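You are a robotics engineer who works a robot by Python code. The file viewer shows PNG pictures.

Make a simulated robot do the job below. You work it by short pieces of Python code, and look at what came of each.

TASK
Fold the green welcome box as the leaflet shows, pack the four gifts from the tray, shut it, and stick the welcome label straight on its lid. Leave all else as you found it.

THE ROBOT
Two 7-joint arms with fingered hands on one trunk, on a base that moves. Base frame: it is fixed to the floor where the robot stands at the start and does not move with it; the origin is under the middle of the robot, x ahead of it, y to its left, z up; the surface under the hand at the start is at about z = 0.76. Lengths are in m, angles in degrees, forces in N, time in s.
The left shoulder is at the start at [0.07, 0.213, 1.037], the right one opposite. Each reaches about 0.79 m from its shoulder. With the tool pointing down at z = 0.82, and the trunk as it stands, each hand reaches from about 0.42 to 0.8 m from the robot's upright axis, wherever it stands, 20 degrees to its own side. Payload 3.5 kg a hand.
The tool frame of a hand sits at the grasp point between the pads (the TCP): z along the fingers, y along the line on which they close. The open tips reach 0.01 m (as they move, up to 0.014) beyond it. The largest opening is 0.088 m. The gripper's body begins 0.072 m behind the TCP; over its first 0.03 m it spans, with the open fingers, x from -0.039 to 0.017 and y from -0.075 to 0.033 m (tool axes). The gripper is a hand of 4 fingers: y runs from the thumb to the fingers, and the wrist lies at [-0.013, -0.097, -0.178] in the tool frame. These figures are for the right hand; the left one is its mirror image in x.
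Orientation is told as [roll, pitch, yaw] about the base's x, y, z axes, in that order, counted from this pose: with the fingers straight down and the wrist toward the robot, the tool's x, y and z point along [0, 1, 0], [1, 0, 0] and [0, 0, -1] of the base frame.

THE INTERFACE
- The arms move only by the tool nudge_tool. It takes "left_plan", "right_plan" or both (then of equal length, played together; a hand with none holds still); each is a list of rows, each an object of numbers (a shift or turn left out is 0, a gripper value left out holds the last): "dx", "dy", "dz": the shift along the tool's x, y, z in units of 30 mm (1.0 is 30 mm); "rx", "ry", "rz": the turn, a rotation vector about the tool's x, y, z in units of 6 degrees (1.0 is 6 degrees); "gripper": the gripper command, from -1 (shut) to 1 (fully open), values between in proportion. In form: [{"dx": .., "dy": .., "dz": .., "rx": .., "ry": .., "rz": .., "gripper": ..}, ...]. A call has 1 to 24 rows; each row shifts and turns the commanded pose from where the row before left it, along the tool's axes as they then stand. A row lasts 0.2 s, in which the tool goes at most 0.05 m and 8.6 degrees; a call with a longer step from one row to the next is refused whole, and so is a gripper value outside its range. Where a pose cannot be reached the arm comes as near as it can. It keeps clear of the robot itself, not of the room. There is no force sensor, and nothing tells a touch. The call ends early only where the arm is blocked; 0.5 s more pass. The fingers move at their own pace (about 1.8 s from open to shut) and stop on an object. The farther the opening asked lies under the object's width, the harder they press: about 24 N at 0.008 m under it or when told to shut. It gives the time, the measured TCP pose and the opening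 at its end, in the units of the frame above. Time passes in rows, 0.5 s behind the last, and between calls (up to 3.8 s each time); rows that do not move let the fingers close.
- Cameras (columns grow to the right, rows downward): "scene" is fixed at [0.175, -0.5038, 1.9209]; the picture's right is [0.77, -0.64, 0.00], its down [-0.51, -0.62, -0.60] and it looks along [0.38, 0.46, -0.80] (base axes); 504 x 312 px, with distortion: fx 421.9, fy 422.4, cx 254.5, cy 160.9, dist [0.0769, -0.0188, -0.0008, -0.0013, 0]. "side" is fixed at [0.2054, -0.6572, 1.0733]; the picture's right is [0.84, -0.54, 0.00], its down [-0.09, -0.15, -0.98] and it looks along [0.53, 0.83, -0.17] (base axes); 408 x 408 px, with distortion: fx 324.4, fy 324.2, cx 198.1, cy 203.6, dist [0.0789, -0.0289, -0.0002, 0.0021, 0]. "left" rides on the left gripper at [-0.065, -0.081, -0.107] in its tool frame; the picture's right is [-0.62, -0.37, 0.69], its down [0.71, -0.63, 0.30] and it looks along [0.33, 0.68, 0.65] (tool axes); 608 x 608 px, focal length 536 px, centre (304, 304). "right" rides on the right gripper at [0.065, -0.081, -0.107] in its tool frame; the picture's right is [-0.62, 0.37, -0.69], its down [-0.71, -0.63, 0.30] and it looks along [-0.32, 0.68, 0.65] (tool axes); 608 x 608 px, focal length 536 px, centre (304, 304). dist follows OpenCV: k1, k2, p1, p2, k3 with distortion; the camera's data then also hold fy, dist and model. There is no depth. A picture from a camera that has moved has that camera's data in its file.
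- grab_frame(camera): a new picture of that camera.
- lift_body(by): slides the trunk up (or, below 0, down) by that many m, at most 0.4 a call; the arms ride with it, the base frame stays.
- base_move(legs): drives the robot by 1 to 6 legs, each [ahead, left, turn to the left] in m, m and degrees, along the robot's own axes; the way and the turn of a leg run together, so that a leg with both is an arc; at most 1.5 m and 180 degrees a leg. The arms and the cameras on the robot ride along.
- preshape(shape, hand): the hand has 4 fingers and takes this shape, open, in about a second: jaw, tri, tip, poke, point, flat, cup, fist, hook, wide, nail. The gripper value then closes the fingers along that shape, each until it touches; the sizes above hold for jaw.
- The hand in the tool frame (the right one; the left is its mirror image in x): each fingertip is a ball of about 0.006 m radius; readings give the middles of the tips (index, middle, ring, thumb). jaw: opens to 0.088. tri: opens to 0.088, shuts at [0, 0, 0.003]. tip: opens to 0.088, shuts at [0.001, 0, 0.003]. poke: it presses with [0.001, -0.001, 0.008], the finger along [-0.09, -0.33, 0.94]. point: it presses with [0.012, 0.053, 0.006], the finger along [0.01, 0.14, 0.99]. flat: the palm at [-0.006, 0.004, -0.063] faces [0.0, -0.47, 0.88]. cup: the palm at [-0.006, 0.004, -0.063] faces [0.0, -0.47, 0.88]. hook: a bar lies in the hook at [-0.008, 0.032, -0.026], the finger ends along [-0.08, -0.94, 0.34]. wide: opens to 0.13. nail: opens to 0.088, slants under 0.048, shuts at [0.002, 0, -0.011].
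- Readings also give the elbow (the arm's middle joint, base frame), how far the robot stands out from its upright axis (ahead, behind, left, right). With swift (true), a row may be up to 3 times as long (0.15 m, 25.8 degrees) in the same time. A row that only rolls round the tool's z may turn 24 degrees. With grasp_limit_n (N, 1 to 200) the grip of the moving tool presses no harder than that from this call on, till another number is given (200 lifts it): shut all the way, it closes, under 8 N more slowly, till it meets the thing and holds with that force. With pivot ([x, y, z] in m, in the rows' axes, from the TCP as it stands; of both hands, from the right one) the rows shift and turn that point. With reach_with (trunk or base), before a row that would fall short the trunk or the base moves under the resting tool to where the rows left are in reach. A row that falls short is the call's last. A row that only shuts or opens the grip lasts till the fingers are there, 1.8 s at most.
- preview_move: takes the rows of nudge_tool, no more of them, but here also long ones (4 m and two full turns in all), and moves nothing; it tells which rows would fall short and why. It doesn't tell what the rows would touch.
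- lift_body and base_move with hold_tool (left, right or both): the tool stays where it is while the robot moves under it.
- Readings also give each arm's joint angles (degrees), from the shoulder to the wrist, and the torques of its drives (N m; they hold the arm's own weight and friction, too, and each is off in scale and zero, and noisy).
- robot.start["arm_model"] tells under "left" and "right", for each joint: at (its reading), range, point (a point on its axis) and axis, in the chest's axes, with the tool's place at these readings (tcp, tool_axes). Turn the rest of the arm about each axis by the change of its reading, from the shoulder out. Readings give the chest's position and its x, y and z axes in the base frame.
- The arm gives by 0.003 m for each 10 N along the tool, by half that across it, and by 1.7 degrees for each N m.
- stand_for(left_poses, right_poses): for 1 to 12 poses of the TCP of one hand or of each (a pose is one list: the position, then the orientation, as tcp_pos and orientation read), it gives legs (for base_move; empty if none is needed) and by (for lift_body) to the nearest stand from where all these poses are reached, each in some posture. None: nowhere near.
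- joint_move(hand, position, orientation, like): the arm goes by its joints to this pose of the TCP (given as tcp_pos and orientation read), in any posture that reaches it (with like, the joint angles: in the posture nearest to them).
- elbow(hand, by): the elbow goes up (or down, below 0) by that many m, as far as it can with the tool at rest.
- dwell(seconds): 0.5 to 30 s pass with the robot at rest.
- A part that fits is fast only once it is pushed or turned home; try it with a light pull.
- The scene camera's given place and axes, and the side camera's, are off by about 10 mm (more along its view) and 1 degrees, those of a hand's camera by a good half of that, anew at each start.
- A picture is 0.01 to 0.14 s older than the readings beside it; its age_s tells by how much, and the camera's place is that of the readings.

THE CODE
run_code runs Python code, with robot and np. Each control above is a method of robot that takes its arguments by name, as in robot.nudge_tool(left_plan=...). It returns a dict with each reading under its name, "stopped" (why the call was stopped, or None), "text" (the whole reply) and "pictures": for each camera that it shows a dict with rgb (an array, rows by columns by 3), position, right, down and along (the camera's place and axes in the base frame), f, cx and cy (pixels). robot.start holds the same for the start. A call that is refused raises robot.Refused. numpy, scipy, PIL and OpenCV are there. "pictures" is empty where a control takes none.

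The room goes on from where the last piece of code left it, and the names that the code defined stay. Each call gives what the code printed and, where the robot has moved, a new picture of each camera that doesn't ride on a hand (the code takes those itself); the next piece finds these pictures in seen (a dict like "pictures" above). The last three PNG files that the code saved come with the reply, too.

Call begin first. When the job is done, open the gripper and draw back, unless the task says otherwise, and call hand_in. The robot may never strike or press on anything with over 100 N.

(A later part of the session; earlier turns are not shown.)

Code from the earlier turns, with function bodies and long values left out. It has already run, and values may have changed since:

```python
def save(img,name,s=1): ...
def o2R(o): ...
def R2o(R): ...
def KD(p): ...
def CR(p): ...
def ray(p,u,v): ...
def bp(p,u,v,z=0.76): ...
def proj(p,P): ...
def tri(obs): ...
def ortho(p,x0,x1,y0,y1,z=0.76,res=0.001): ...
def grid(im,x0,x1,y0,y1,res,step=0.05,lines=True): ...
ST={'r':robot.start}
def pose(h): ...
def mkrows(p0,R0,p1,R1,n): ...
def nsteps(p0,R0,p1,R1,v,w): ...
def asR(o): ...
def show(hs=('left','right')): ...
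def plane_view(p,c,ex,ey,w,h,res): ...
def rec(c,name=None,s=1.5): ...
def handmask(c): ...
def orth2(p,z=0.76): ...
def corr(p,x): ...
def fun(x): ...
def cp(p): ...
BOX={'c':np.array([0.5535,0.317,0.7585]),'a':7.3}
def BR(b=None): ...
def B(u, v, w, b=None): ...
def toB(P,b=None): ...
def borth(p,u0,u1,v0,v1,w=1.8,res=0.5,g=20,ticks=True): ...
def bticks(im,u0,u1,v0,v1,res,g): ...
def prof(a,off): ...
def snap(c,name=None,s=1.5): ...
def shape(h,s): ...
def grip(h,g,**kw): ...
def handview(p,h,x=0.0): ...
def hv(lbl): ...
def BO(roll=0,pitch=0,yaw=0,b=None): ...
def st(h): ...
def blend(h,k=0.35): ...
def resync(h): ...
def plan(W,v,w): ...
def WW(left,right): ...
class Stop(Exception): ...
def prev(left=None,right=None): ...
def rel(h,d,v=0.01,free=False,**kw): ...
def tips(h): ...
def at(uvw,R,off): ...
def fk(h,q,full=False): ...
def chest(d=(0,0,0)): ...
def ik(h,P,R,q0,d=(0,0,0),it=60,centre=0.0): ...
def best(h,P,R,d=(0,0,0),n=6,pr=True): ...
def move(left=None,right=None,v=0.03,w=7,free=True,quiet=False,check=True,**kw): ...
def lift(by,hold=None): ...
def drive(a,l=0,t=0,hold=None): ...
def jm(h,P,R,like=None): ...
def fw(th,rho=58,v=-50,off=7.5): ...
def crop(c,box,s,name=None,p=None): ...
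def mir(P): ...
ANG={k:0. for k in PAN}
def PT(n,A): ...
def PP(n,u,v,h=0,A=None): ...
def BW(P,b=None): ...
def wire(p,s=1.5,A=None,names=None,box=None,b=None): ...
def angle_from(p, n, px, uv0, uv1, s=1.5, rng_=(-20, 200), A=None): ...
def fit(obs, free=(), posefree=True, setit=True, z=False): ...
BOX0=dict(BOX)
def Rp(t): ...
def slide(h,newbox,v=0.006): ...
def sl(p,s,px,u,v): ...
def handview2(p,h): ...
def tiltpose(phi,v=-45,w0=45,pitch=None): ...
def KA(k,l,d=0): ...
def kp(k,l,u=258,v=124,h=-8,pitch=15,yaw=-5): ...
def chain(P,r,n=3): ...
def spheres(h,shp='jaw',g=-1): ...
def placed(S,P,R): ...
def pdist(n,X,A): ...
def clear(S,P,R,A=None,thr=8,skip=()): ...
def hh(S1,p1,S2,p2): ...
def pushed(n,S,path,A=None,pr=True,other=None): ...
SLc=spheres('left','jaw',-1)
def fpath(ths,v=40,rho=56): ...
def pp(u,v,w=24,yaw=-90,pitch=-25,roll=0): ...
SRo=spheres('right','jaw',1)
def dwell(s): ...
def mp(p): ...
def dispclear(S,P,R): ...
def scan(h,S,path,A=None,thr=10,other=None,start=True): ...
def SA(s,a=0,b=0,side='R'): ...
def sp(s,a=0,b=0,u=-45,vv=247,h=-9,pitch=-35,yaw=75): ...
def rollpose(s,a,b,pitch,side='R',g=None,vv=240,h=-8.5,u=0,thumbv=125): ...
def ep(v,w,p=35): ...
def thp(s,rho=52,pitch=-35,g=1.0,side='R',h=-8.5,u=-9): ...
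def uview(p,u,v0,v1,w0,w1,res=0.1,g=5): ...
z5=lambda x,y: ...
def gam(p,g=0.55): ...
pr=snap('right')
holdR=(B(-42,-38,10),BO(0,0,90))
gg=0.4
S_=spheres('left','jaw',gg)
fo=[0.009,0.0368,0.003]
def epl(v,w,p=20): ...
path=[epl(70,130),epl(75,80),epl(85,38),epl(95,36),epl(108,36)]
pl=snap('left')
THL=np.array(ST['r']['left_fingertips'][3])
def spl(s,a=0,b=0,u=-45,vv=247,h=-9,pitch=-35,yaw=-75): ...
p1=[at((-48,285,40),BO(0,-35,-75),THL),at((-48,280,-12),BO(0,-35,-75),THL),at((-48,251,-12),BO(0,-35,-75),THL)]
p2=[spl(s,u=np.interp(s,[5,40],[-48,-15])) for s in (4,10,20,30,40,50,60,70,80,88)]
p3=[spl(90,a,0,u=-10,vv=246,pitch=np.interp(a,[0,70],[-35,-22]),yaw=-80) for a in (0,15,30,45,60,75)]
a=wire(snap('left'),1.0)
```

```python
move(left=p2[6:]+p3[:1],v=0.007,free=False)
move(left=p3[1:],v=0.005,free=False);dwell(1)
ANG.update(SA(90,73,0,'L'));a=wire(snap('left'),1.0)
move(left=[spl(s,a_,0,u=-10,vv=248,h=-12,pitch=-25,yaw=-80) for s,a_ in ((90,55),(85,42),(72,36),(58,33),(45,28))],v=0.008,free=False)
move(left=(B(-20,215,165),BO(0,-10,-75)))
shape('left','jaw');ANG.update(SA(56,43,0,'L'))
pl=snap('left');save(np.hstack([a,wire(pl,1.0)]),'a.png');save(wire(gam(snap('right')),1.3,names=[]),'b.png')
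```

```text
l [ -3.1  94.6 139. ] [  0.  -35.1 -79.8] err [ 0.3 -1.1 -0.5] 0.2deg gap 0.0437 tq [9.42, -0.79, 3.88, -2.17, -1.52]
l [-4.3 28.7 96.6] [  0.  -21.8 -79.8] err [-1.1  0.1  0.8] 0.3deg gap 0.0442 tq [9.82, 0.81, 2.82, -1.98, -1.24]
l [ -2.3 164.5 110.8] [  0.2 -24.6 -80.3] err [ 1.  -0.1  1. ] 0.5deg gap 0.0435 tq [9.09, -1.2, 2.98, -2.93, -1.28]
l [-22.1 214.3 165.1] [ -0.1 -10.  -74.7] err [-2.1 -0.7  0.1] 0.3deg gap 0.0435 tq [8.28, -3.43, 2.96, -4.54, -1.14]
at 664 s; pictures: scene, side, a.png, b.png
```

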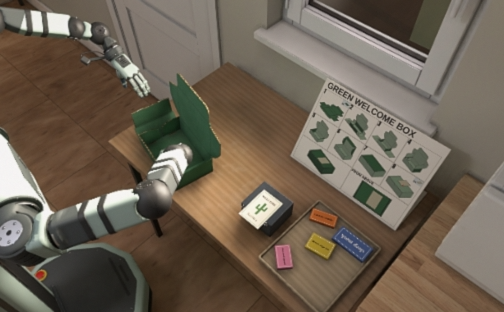

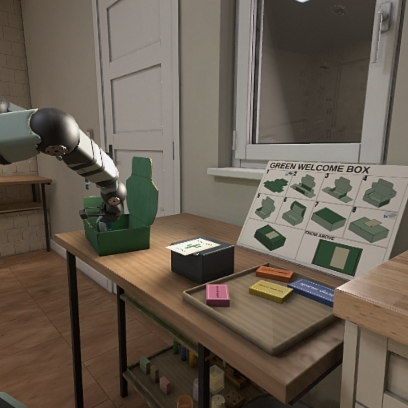

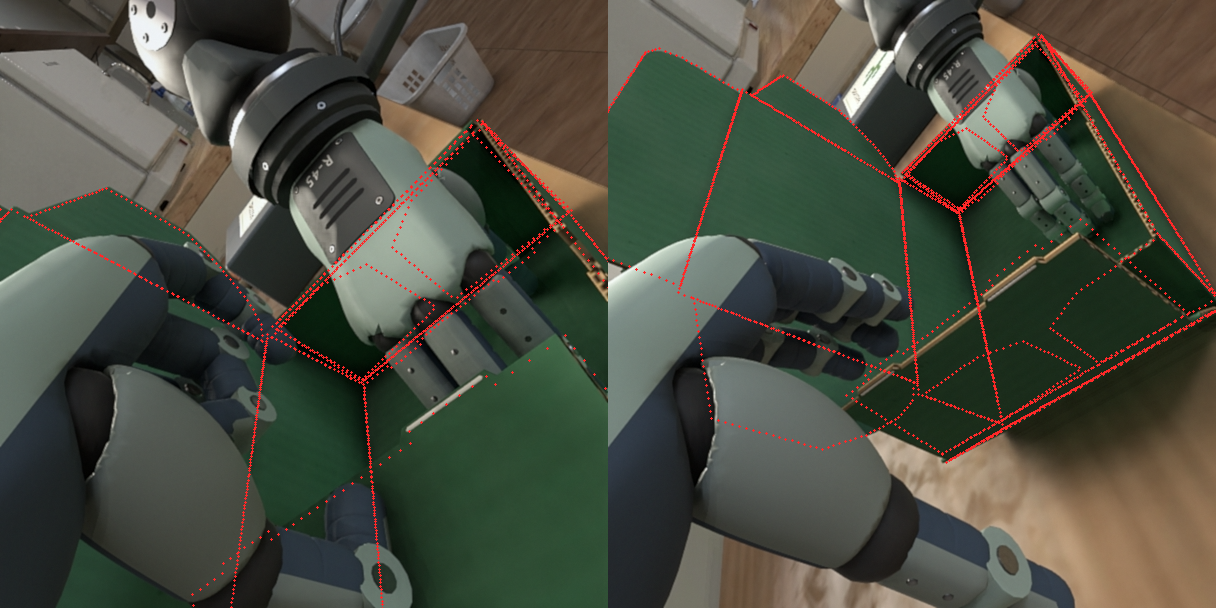

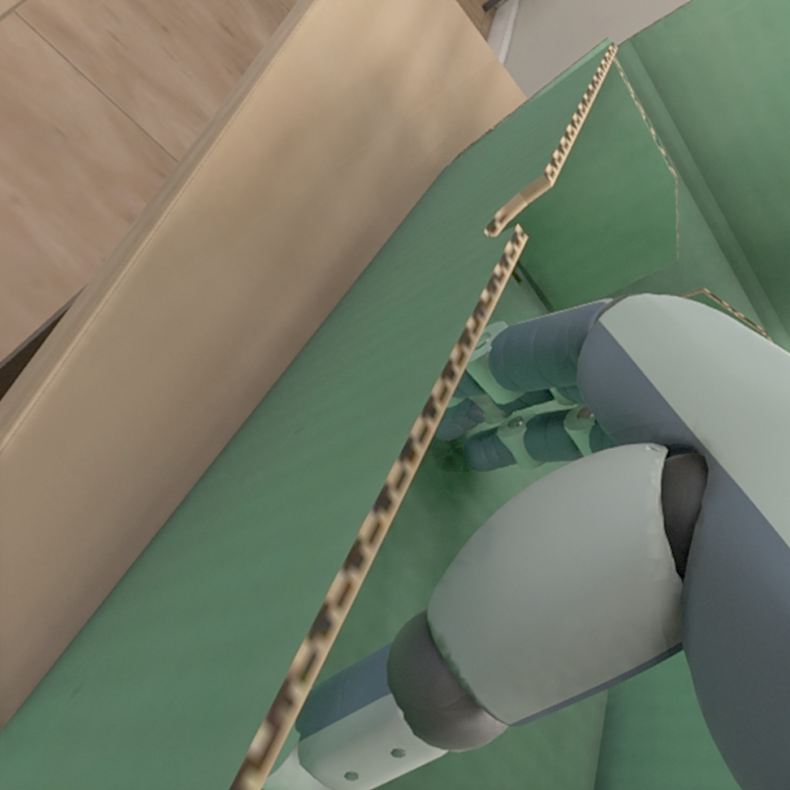

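```python
ANG.update(SA(56,36,0,'L'))
a=wire(gam(snap('right')),1.0,names=['eFL','eKL','F'])
seq=[(56,36,0,-20,0.3,-20),(56,36,0,-20,0.3,-10),(70,46,0,-20,0.3,-9),(85,55,0,-20,0.3,-9),(90,70,0,-20,0.3,-9),(90,90,0,-20,0.28,-9),(90,90,20,-20,0.28,-8.5),(90,90,40,-15,None,-8.5),(90,90,52,-11,None,-8.5),(90,90,62,-8,None,-8.5),(90,90,72,-4,None,-8.5),(90,90,82,0,None,-8.5)]
LP=[rollpose(s,a_,b,p,side='L',g=g,h=h,u=20,thumbv=123.5) for s,a_,b,p,g,h in seq]
grip('left',0.3,grasp_limit_n=15)
scan('left',spheres('left','jaw',0.3),[(LP[0][0]+[0,0.005,0.04],LP[0][1]),LP[0]])
move(left=(LP[0][0]+BR()@np.array([0,0.005,0.04]),LP[0][1]));move(left=LP[0],v=0.012)
move(left=LP[1:6],v=0.005,free=False)
for i in range(6,12):
    move(left=LP[i],v=0.004,free=False,quiet=True);e=toB(pose('left')[0])-toB(LP[i][0]);print(round(LP[i][2],2),e.round(1),tips('left')[[1,3]].tolist())
    if e[2]>6.5: break
save(np.hstack([a,wire(snap('left'),1.0,names=[])]),'a.png')
```

```text
scan {}
l [ 12.8 209.3 144.7] [ -0.1 -19.7 -90.4] err [ 1.8 -1.4 -0.7] 0.6deg gap 0.0584 tq [10.53, -1.35, 2.69, -3.1, -1.05]
l [ 10.7 206.9 107.1] [ -0.1 -19.7 -90.3] err [-0.3  1.2  1.7] 0.5deg gap 0.0584 tq [10.55, -0.33, 2.68, -3.17, -1.09]
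l [13.2 92.9 71.9] [  0.1 -20.1 -89.8] err [ 2.2 -0.2  1.8] 0.3deg gap 0.0574 tq [10.21, -0.18, 2.27, -2.05, -0.97]
0.28 [ 0.9 -1.9  2.8] [[21.5, 58.4, 64.0], [12.4, 122.9, 40.0]]
l [13.  97.3 43.8] [  0.2 -15.1 -89.8] err [2.  1.8 3.4] 0.3deg gap 0.0452 tq [9.66, -0.19, 2.09, -3.03, -0.89]
0.08 [2.  1.8 3.4] [[21.3, 68.9, 48.3], [12.9, 124.3, 34.8]]
-0.08 [ 1.  -0.4  2.8] [[20.6, 72.9, 40.8], [12.3, 122.2, 31.0]]
-0.24 [-0.2  1.8  1.6] [[20.6, 81.0, 32.1], [10.3, 123.3, 27.7]]
-0.41 [1.3 0.7 1.8] [[21.5, 87.3, 28.3], [12.3, 122.5, 26.3]]
l [ 11.3 105.8  29.5] [  0.2  -0.3 -89.9] err [ 0.3 -2.7  3.5] 0.4deg gap 0.0225 tq [9.33, 1.1, 0.79, -3.76, -0.32]
-0.59 [ 0.3 -2.7  3.5] [[20.5, 88.4, 26.1], [11.3, 123.0, 27.1]]
at 685 s; pictures: scene, side, a.png
```

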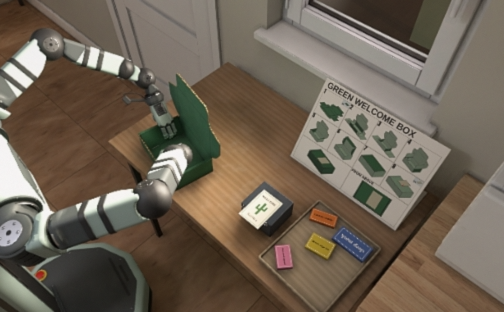

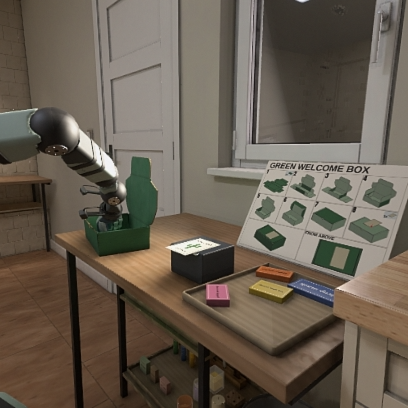

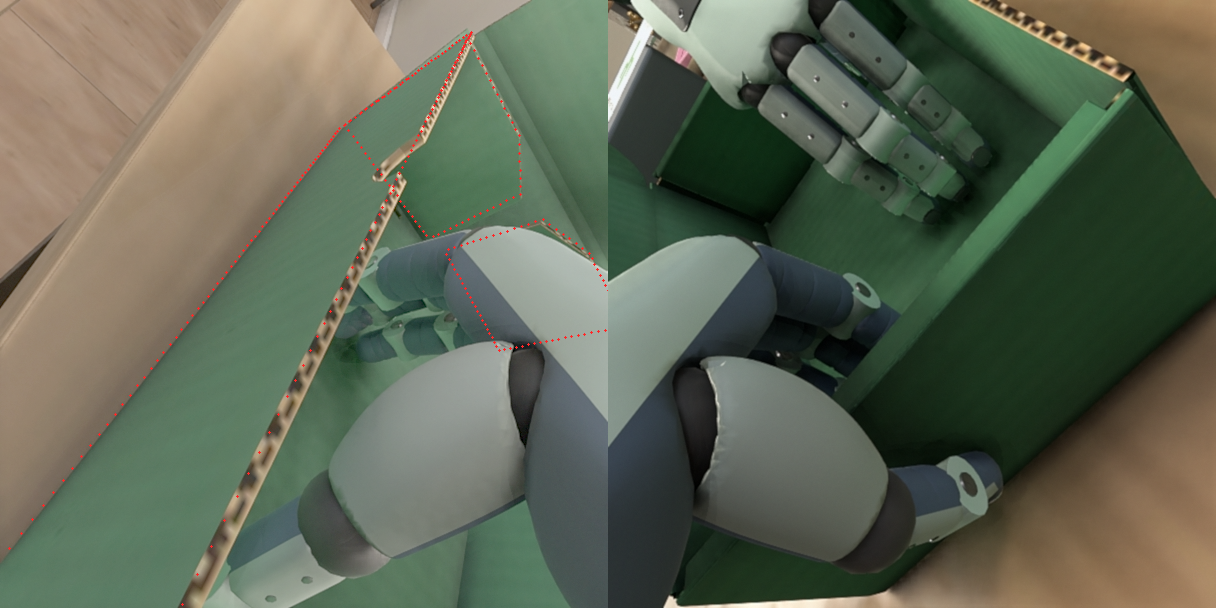

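```python
move(left=(B(11,109,22),BO(0,0,-90)),v=0.003,free=False)
grip('left',-1,grasp_limit_n=15);dwell(0.5);print(ST['r']['left_finger_gap'],tips('left').tolist())
save(np.hstack([wire(gam(snap('right')),1.1,names=[]),wire(gam(snap('left')),1.1,names=[])]),'a.png')
```

```text
l [ 11.4 105.8  29.1] [  0.4  -0.3 -89.9] err [ 0.4 -3.2  7.1] 0.5deg gap 0.0228 tq [7.76, 1.38, -0.27, -2.97, 0.37]
0.0221 [[6.6, 89.9, 25.6], [21.2, 88.3, 26.4], [34.0, 89.4, 29.3], [11.2, 122.5, 27.0]]
at 689 s; pictures: scene, side, a.png
```

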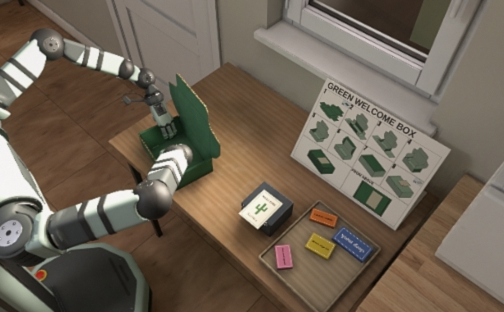

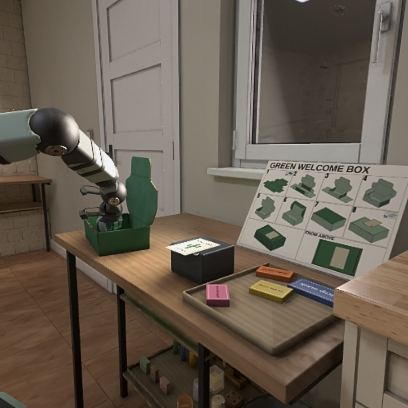

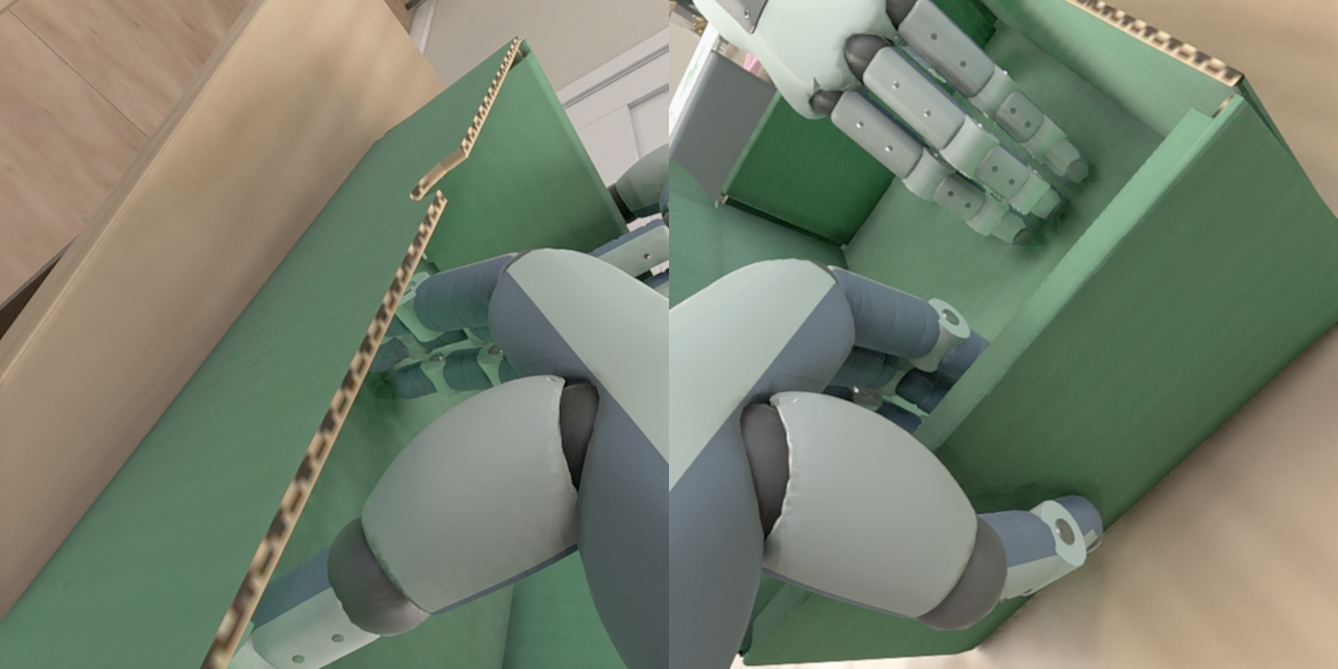

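```python
move(left=(B(11,107,34),None),v=0.003,free=False);print(ST['r']['left_finger_gap'],tips('left').tolist())
grip('left',-1,grasp_limit_n=30);dwell(0.5);print(ST['r']['left_finger_gap'],tips('left').tolist())
save(np.hstack([wire(gam(snap('right')),1.1,names=[]),wire(gam(snap('left')),1.1,names=[])]),'a.png')
```

```text
l [ 10.7 106.9  29.7] [  0.   -0.2 -89.8] err [-0.3 -0.1 -4.3] 0.3deg gap 0.0184 tq [13.9, 1.05, 3.67, -5.46, -2.05]
0.0184 [[5.6, 91.8, 27.2], [20.5, 90.5, 27.5], [33.3, 90.4, 29.8], [10.7, 122.2, 27.5]]
0.0131 [[6.9, 96.4, 27.7], [22.3, 95.0, 28.2], [35.8, 94.6, 30.4], [12.7, 121.5, 28.9]]
at 694 s; pictures: scene, side, a.png
```

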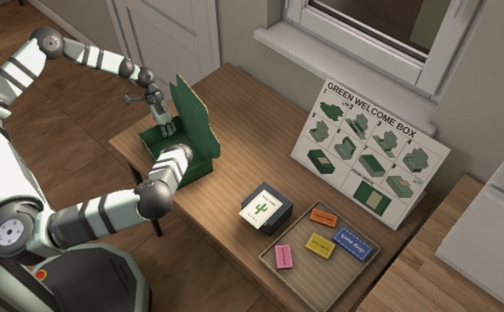

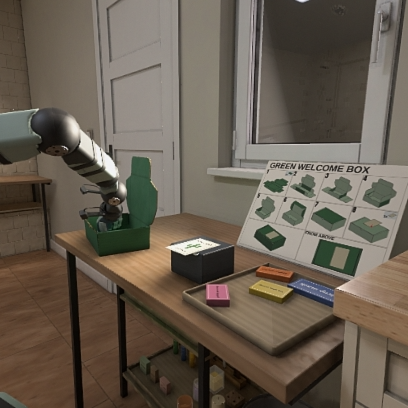

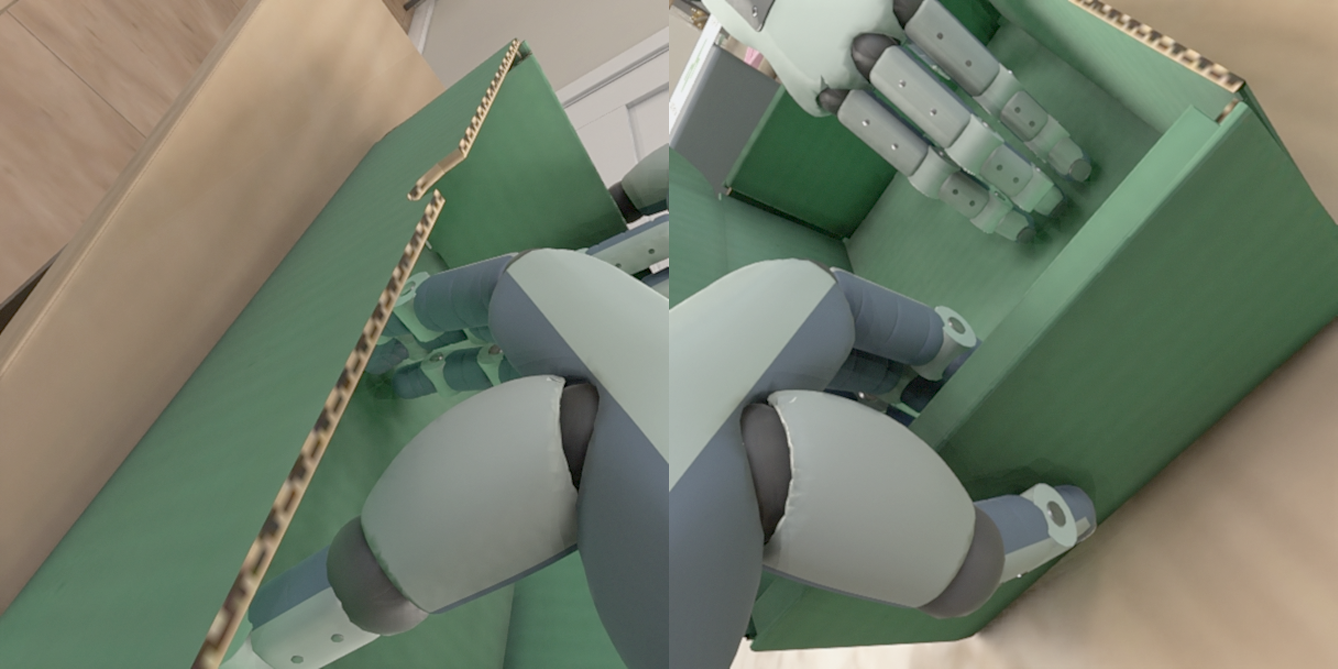

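```python
move(left=(B(11,111,35),None),v=0.002,free=False);print(ST['r']['left_finger_gap'],tips('left').tolist())
grip('left',-1);dwell(1);print(ST['r']['left_finger_gap'],tips('left').tolist())
save(np.hstack([wire(gam(snap('right')),1.1,names=[]),wire(gam(snap('left')),1.1,names=[])]),'a.png')
```

```text
l [ 12.6 112.1  32.4] [  0.2  -0.1 -89.6] err [ 1.6  1.1 -2.6] 0.4deg gap 0.0082 tq [13.73, -0.57, 5.37, -4.88, -2.85]
0.0082 [[5.4, 103.7, 30.4], [21.6, 103.0, 30.8], [36.5, 102.1, 34.4], [12.7, 120.3, 31.3]]
0.0075 [[5.2, 103.6, 30.0], [22.7, 103.7, 29.6], [35.8, 103.7, 32.2], [12.5, 120.2, 30.9]]
at 699 s; pictures: scene, side, a.png
```

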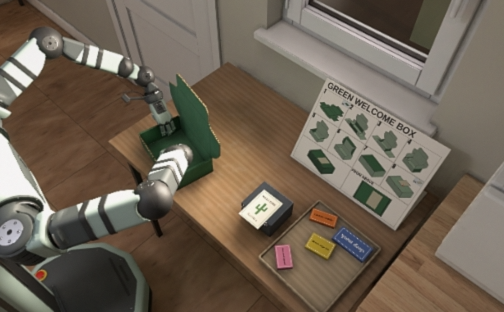

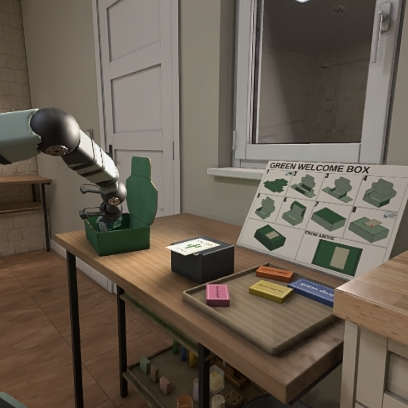

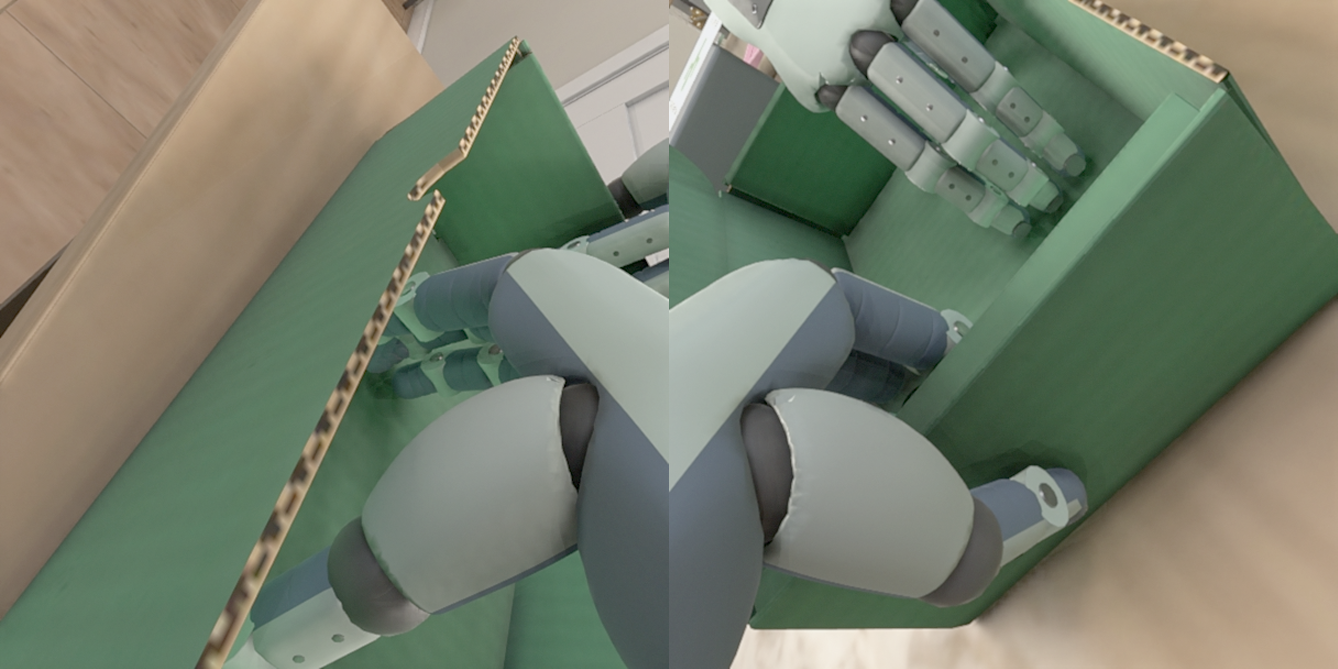

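```python
ANG.update(SA(90,85,95,'L'))
move(left=(B(12,111,29),None),v=0.002,free=False);grip('left',-1,grasp_limit_n=10)
rel('right',[0,0,20],v=0.006,free=True)
move(right=[(B(-35,-20,40),None),(B(-35,-10,110),None)],v=0.015)
grip('right',-1,grasp_limit_n=20);print(ST['r']['right_finger_gap'])
move(right=[(B(-48,70,115),BO(0,0,90)),(B(-48,105,95),None)],v=0.02)
ims=[crop('right',(0,250,240,608),2,p=gam(snap('right')))]
for w in (84,79,74,70):
    move(right=(B(-48,106,w),None),v=0.003,free=False)
dwell(2);ims.append(crop('right',(0,250,240,608),2,p=gam(snap('right'))))
grip('left',-0.2,grasp_limit_n=20);dwell(0.5)
move(right=(B(-48,105,94),None),v=0.004,free=False);dwell(1);ims.append(crop('right',(0,250,240,608),2,p=gam(snap('right'))))
save(np.hstack(ims),'a.png')
```

```text
l [ 12.8 110.3  29.8] [  0.1  -0.1 -89.8] err [ 0.8 -0.7  0.8] 0.2deg gap 0.0075 tq [11.1, -1.23, 3.86, -3.94, -2.1]
r [-39.  -38.2  21.2] [ 0.  -0.3 89.9] err [ 3.  -0.2 -0.8] 0.2deg gap 0.0875 tq [22.75, 0.56, 4.13, -2.15, -1.1]
r [-33.5 -10.4 110.5] [ 0.  -0.2 89.9] err [ 1.5 -0.4  0.5] 0.1deg gap 0.0878 tq [22.5, 1.2, 4.47, -2.65, -1.19]
0.0
r [-48.9 104.3  93.5] [ 0.1 -0.2 89.9] err [-0.9 -0.7 -1.5] 0.3deg gap 0.0 tq [22.2, 2.31, 3.92, -2.28, -1.28]
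r [-47.  105.5  83.8] [ 0.  -0.2 89.9] err [ 1.  -0.5 -0.2] 0.2deg gap 0.0 tq [20.78, 1.64, 3.78, -1.91, -0.67]
r [-47.2 107.   83.7] [-0.3 -0.4 89.9] err [0.8 1.  4.7] 0.5deg gap 0.0 tq [16.25, 0.76, 2.08, -0.94, 0.33]
r [-47.  107.2  81.4] [-0.5 -0.7 89.9] err [1.  1.2 7.4] 0.8deg gap 0.0 tq [13.11, 0.84, 0.42, -0.34, 1.38]
r [-47.1 107.5  81. ] [-0.7 -0.6 89.9] err [ 0.9  1.5 11. ] 0.9deg gap 0.0 tq [9.55, 0.13, -1.11, 0.18, 2.58]
r [-48.4 105.4  94. ] [ 0.   0.  89.8] err [-0.4  0.4  0. ] 0.2deg gap 0.0 tq [22.44, 2.24, 4.43, -3.0, -1.17]
at 723 s; pictures: scene, side, a.png
```

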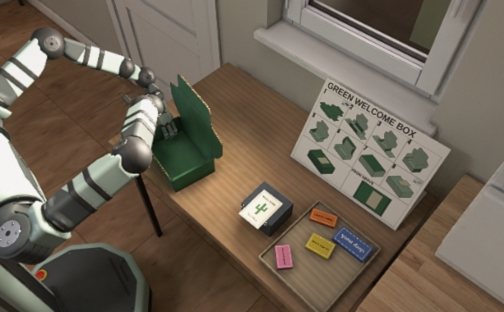

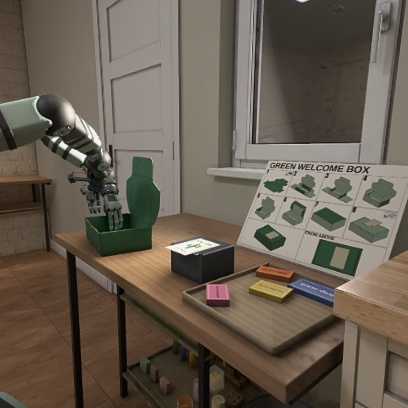

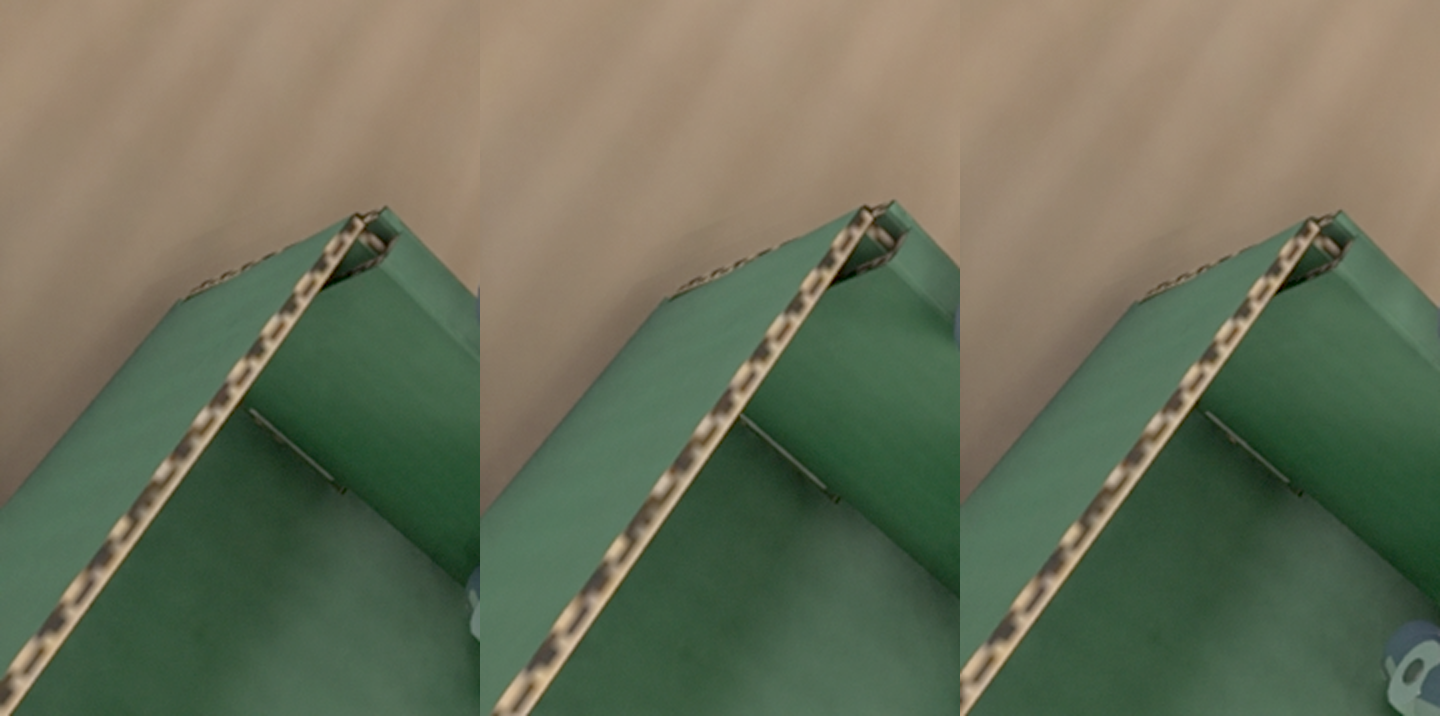

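```python
ANG.update(SA(90,90,90,'L'))
move(right=(B(-40,0,115),None),v=0.02)
rel('left',[0,0,85],v=0.012,free=True)
move(left=(B(-20,220,160),BO(0,0,-65)),right=(B(-30,-90,150),BO(0,5,70)))
pr=snap('right');pl=snap('left');NM=['base','F','K','lid','T','DL','DR','SL','SR','IL','IR']
save(np.hstack([wire(gam(pl,0.7),1.2,names=NM),wire(gam(pr,0.7),1.2,names=NM)]),'a.png');
```

```text
r [-41.4  -2.4 112.8] [-0.1 -0.1 89.9] err [-1.4 -2.4 -2.2] 0.2deg gap 0.0 tq [21.87, 0.96, 4.25, -2.84, -0.99]
l [ 12.6 108.7 113.1] [  0.    0.  -89.8] err [ 0.6 -2.3 -0.9] 0.2deg gap 0.0361 tq [10.77, 1.12, 1.91, -4.39, -0.87]
l [-17.1 219.4 156.8] [  0.3   0.  -65.1] err [ 2.9 -0.6 -3.2] 0.3deg gap 0.0361 tq [8.36, -3.39, 2.54, -4.31, -0.95]
r [-30.1 -88.2 149.5] [ 0.   5.  70.3] err [-0.1  1.8 -0.5] 0.3deg gap 0.0 tq [20.57, 0.38, 4.48, -2.47, -1.11]
at 729 s; pictures: scene, side, a.png
```

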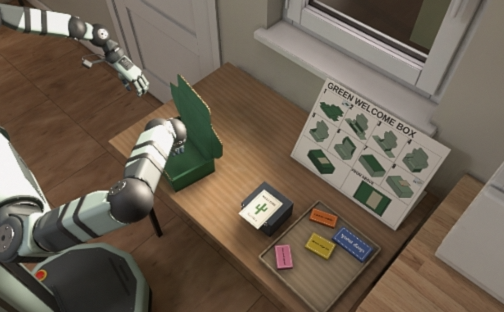

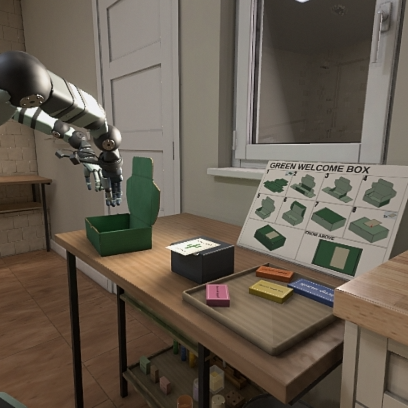

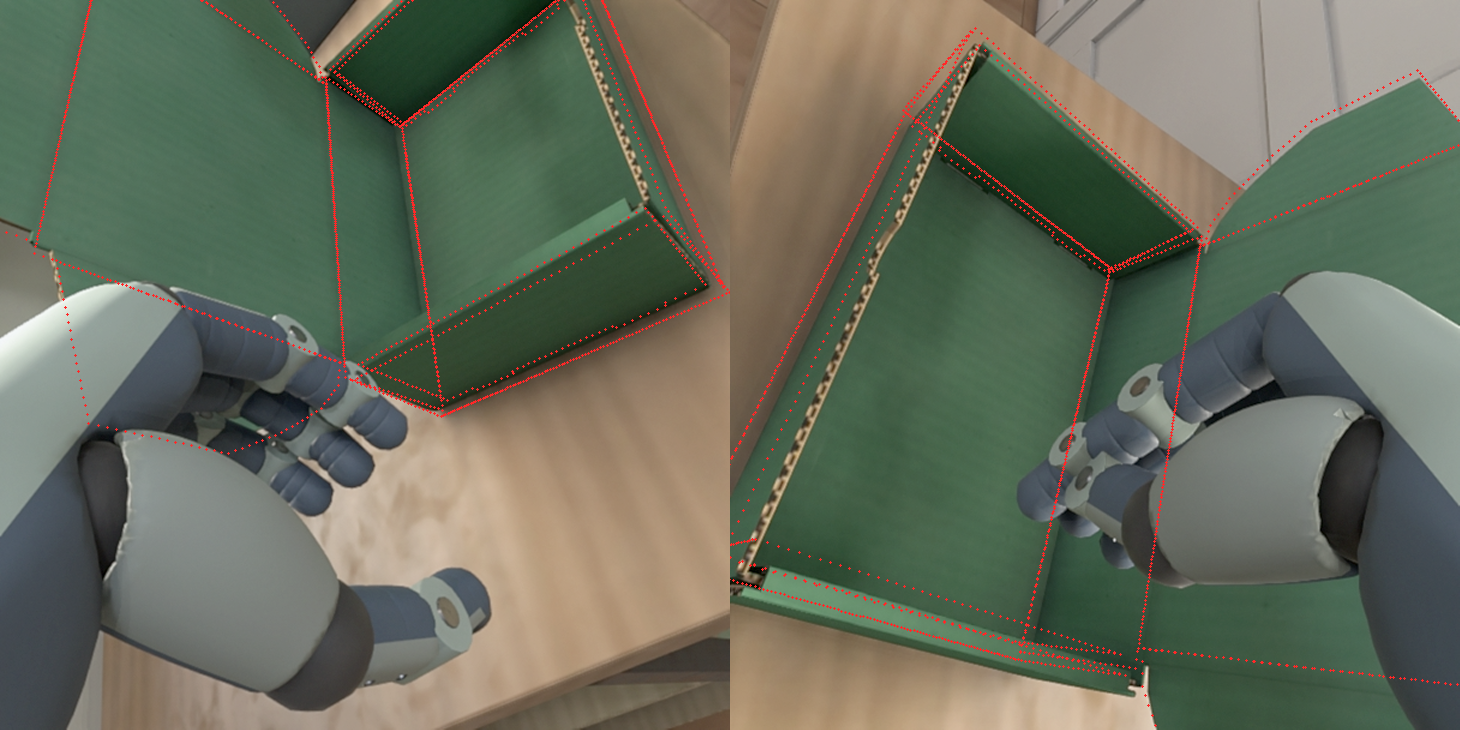

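```python
fit([(pl,1.2,(709,285),'base',(-76,116.5,-1)),(pl,1.2,(441,407),'base',(76,116.5,-1)),(pl,1.2,(647,209),'SL',(-76,184.5,-1.2)),(pl,1.2,(645,201),'F',(-143,112)),(pl,1.2,(31,243),'lid',(288.5,104.5)),(pl,1.2,(400,125),'base',(73.3,-107,1.2)),
 (pr,1.2,(382,278),'base',(73.3,107,1.2)),(pr,1.2,(247,46),'F',(-143,112)),(pr,1.2,(17,572),'F',(-143,-112)),(pr,1.2,(403,694),'SR',(76,-184.5,-1.2)),(pr,1.2,(689,78),'DL',(261,164.5)),(pr,1.2,(417,666),'K',(144,-104.5)),(pr,1.2,(476,250),'K',(144,104.5)),(pr,1.2,(315,600),'base',(73.3,-100,1.2),(73.3,100,1.2))],free=['F','K','lid','SR','SL'])
holdR=(B(-40,-38,10),BO(0,0,90))
def dp(u,v,w=130,yaw=-90,pitch=-35): return (B(u,v,w),BO(0,pitch,yaw))
print(PP('DL',207,164.5).round(),PP('DL',261,164.5).round())
A=dict(ANG);A['K']=90
pD=[dp(112,200,135,-80),dp(112,152,132,-80),dp(80,152,132,-80),dp(52,148,132,-82),dp(30,134,132,-86),dp(16,112,132),dp(14,92,132),dp(18,76,132),dp(22,70,132)]
pushed('DL',SLc,pD,A=A,other=(SRo,holdR));prev(left=pD)
```

```text
shift(box frame) [ 4.9 -5.3  0. ] a -4.2 {'F': np.float64(88.9), 'K': np.float64(85.2), 'lid': np.float64(1.4), 'SR': np.float64(90.1), 'SL': np.float64(90.9)} res [ 6.3  1.7 -4.2  5.1  0.5 -0.2 -0.2  0.8  2.4  1.4 -3.4  5.5 -1.1  6.5 -0.7  2.1 -1.6  2.1 -0.1 -0.   0.1  0.2 -1.1 -2.7 -2.4  5.1  3. ]
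[ 84. 164. 133.] [ 87. 164. 187.]
[112. 200. 135.] DL 0 by index at [207. 194.] d38 [] (227, 'index', 'ring')
[112. 152. 132.] DL 0 by palm at [272. 168.] d24 [] (191, 'index', 'palm')
[ 80. 152. 132.] DL 8 by index at [233. 156.] d1 [] (174, 'index', 'palm')
[ 52. 148. 132.] DL 44 by index at [205. 149.] d1 [] (159, 'index', 'palm')
[ 30. 134. 132.] DL 72 by index at [206. 157.] d1 [] (140, 'index', 'ring')
[ 16. 112. 132.] DL 99 by ring at [218. 137.] d0 [] (118, 'index', 'palm')
[ 14.  92. 132.] DL 128 by ring at [218. 143.] d0 [] (100, 'index', 'palm')
[ 18.  76. 132.] DL 147 by ring at [218. 150.] d1 [] (88, 'index', 'palm')
[ 22.  70. 132.] DL 155 by ring at [218. 152.] d1 [] (84, 'index', 'palm')
every row is in reach
left fingertips at the last pose, as now bent (base frame): [[0.557, 0.393, 0.903], [0.571, 0.392, 0.903], [0.585, 0.392, 0.906], [0.565, 0.431, 0.877]]
at 729 s; pictures: scene, side
```

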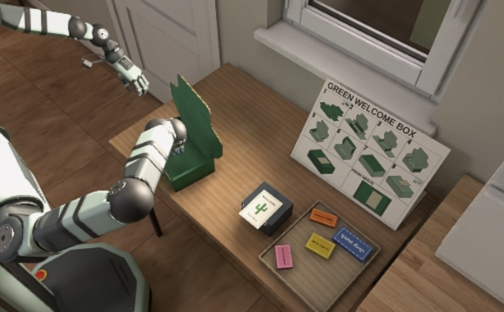

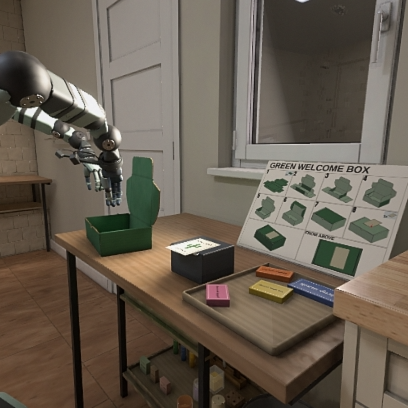

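```python
move(right=[(B(-35,-38,110),BO(0,0,90),1.0)]);grip('right',1.0)
scan('right',SRo,[(B(-40,-38,24),None)])
move(right=(B(-40,-38,24),None),v=0.012);move(right=(B(-40,-38,1),None),v=0.006,free=False)
grip('left',-1,grasp_limit_n=20)
pD=[dp(112,205,135,-80),dp(112,153,130,-80),dp(80,153,130,-80),dp(52,148,130,-82),dp(30,134,130,-86),dp(18,112,130),dp(22,93,130),dp(29,79,130)]
scan('left',SLc,[dp(20,215,140,-75,-25)]+pD[:2])
move(left=[dp(20,215,140,-75,-25),pD[0]]);move(left=pD[1],v=0.012)
move(left=pD[2:4],v=0.005,free=False)
A=dict(ANG);A['K']=91;A['DL']=40;a=wire(snap('left'),1.0,A=A,names=NM);a2=crop('side',(70,140,190,280),4)
move(left=pD[4:6],v=0.005,free=False)
A['K']=88;A['DL']=97;b=wire(snap('left'),1.0,A=A,names=NM);save(np.hstack([a,b]),'a.png');save(np.hstack([a2,crop('side',(70,140,190,280),4)]),'b.png')
```

```text
r [-35.4 -38.2 111.4] [ 0.   0.4 90.3] err [-0.4 -0.2  1.4] 0.5deg gap 0.0866 tq [22.15, 0.87, 4.26, -2.62, -1.1]
scan {}
r [-39.1 -39.7  24.3] [-0.2  0.4 90. ] err [ 0.9 -1.7  0.3] 0.4deg gap 0.0866 tq [22.53, 0.31, 4.7, -1.83, -1.17]
r [-38.9 -36.2  12.7] [-0.7 -1.4 90.2] err [ 1.1  1.8 11.7] 1.8deg gap 0.085 tq [10.72, -0.29, -0.1, -1.09, 1.56]
scan {'DL/palm': (9.0, 2)}
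l [112.1 204.2 137.5] [ -0.4 -35.3 -79.6] err [ 0.1 -0.8  2.5] 0.5deg gap 0.0 tq [12.43, 2.52, 0.55, -1.58, -0.99]
l [112.4 152.9 131.7] [  0.2 -34.7 -80.1] err [ 0.4 -0.1  1.7] 0.3deg gap 0.0 tq [12.07, 2.47, 2.47, -2.02, -1.08]
l [ 53.3 149.2 130.8] [  0.  -35.  -81.7] err [1.3 1.2 0.8] 0.3deg gap 0.0 tq [10.74, 1.02, 3.6, 0.21, -1.21]
l [ 17.2 113.5 129.1] [  0.  -35.5 -89.8] err [-0.8  1.5 -0.9] 0.5deg gap 0.0 tq [10.19, -0.67, 4.17, 0.07, -1.35]
at 749 s; pictures: scene, side, a.png, b.png
```

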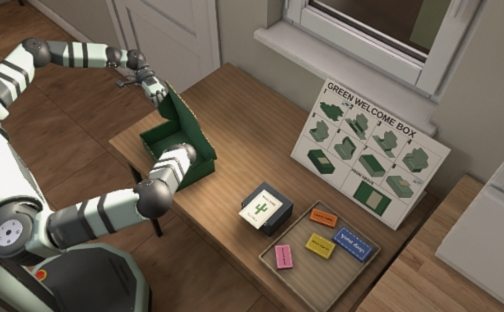

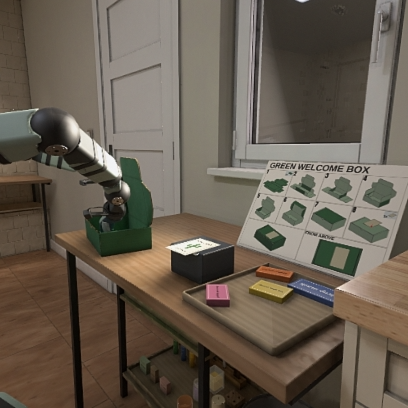

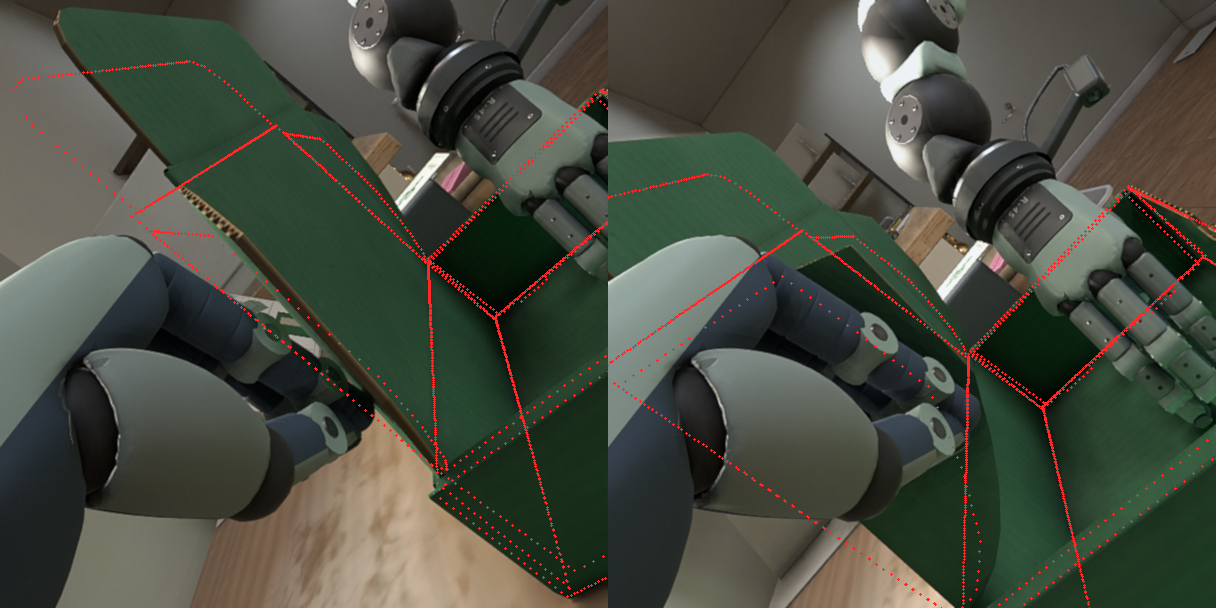

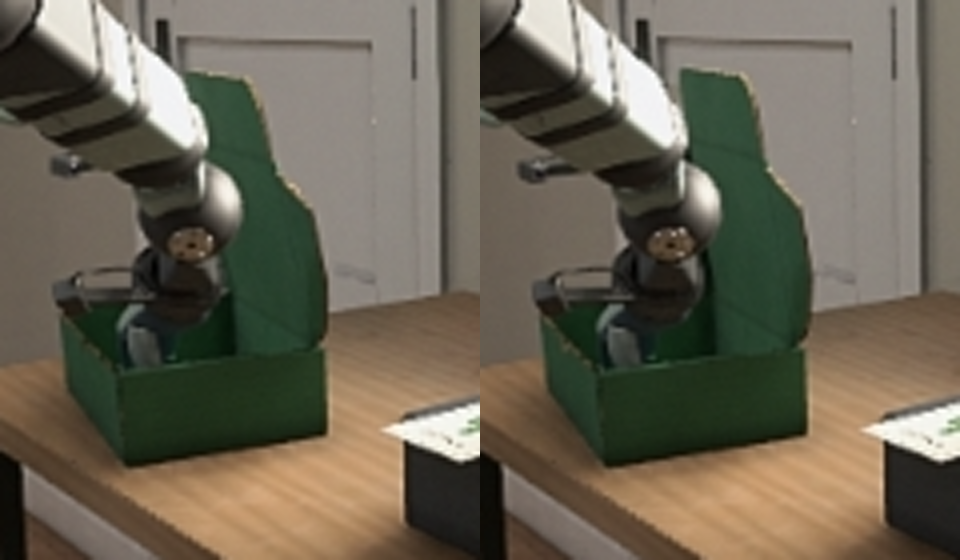

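```python
move(left=[pD[6],dp(27,81,130)],v=0.005,free=False);dwell(1.5)
A=dict(ANG);A['K']=87;A['lid']=3;A['DL']=133;a=wire(snap('left'),1.1,A=A,names=NM)
move(left=[pD[6],pD[5],dp(10,150,135)],v=0.007,free=False)
move(left=(B(-30,160,215),BO(0,0,-60)))
A['DL']=92;pl=snap('left');ANG.update(A);save(np.hstack([a,wire(pl,1.1,names=NM)]),'a.png')
```

```text
l [ 26.7  81.9 130.8] [  0.1 -35.4 -89.7] err [-0.3  0.9  0.8] 0.5deg gap 0.0 tq [10.87, 0.13, 4.06, -0.76, -1.4]
l [  9.4 149.5 135.7] [  0.1 -35.3 -89.9] err [-0.6 -0.5  0.7] 0.3deg gap 0.0 tq [10.49, 1.45, 3.9, -1.11, -1.13]
l [-30.2 160.9 217.2] [  0.    0.  -59.5] err [-0.2  0.9  2.2] 0.5deg gap 0.0 tq [8.39, -2.16, 3.37, -4.03, -0.88]
at 760 s; pictures: scene, side, a.png
```

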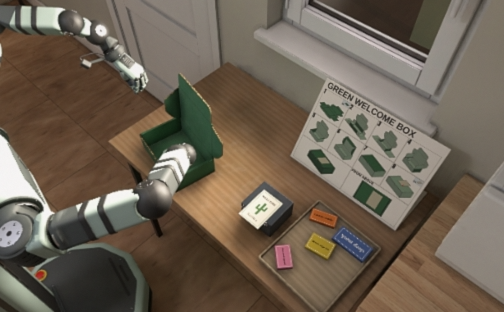

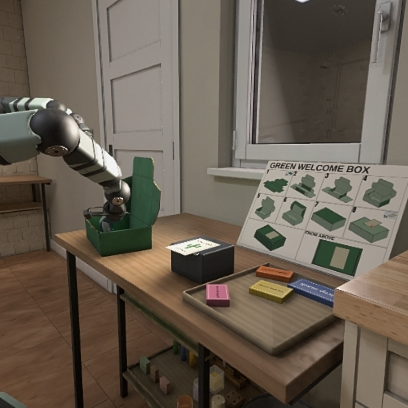

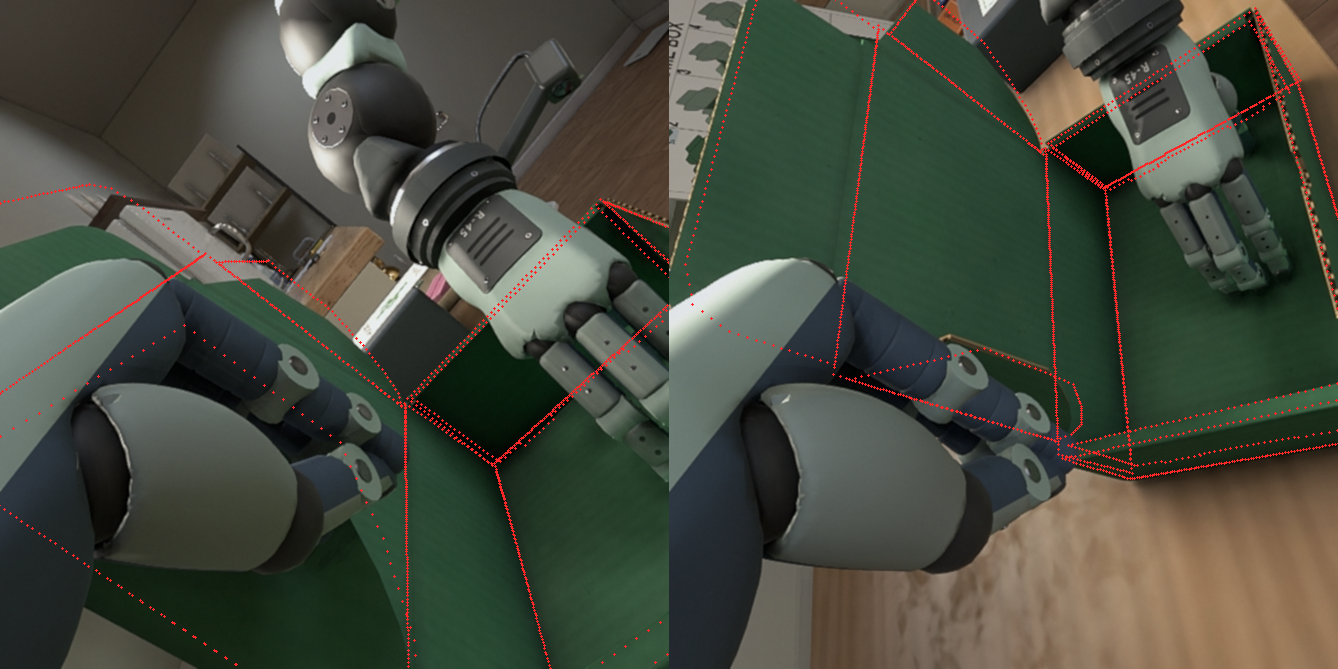

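```python
import inspect
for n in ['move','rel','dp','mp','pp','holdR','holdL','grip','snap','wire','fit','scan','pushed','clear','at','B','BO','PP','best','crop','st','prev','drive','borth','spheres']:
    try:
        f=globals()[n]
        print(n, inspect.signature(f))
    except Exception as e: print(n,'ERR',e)
print(BOX,ANG)
st('left');st('right')
p=snap('scene'); q=snap('side')
save(wire(p,2),'a.png',1)
save(wire(q,2),'b.png',1)
```

```text
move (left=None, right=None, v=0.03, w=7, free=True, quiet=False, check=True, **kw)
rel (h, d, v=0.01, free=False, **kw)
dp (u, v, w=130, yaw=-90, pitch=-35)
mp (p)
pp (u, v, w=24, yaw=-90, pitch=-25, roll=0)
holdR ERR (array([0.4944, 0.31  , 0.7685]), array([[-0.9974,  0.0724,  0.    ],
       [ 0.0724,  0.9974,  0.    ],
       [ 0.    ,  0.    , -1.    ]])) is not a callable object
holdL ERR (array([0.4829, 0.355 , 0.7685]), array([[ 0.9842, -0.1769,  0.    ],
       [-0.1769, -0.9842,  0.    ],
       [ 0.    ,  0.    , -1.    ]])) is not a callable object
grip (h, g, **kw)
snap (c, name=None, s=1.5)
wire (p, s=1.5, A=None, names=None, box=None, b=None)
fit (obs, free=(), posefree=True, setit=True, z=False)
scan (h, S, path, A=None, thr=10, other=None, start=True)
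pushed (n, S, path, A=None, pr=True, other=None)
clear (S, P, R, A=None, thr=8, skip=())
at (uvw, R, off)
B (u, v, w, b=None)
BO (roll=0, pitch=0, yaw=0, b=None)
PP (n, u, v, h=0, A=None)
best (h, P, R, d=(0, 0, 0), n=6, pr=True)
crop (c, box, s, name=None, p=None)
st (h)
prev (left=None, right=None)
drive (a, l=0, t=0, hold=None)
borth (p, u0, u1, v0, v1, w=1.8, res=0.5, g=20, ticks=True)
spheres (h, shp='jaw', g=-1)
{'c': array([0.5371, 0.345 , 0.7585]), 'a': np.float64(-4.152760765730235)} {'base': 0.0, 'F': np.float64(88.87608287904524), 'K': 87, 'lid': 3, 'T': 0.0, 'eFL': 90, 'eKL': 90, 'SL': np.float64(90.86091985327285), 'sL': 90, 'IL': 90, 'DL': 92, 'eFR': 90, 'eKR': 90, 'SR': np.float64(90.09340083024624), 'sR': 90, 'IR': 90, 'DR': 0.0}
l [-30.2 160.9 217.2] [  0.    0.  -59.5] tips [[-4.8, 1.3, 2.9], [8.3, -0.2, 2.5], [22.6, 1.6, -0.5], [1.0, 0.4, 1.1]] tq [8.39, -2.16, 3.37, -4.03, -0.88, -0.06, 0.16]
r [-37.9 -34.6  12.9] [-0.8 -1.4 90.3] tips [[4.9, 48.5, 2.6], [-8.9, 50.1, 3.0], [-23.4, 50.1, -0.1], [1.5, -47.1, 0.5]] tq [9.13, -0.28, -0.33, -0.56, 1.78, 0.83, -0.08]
at 762 s; pictures: a.png, b.png
```

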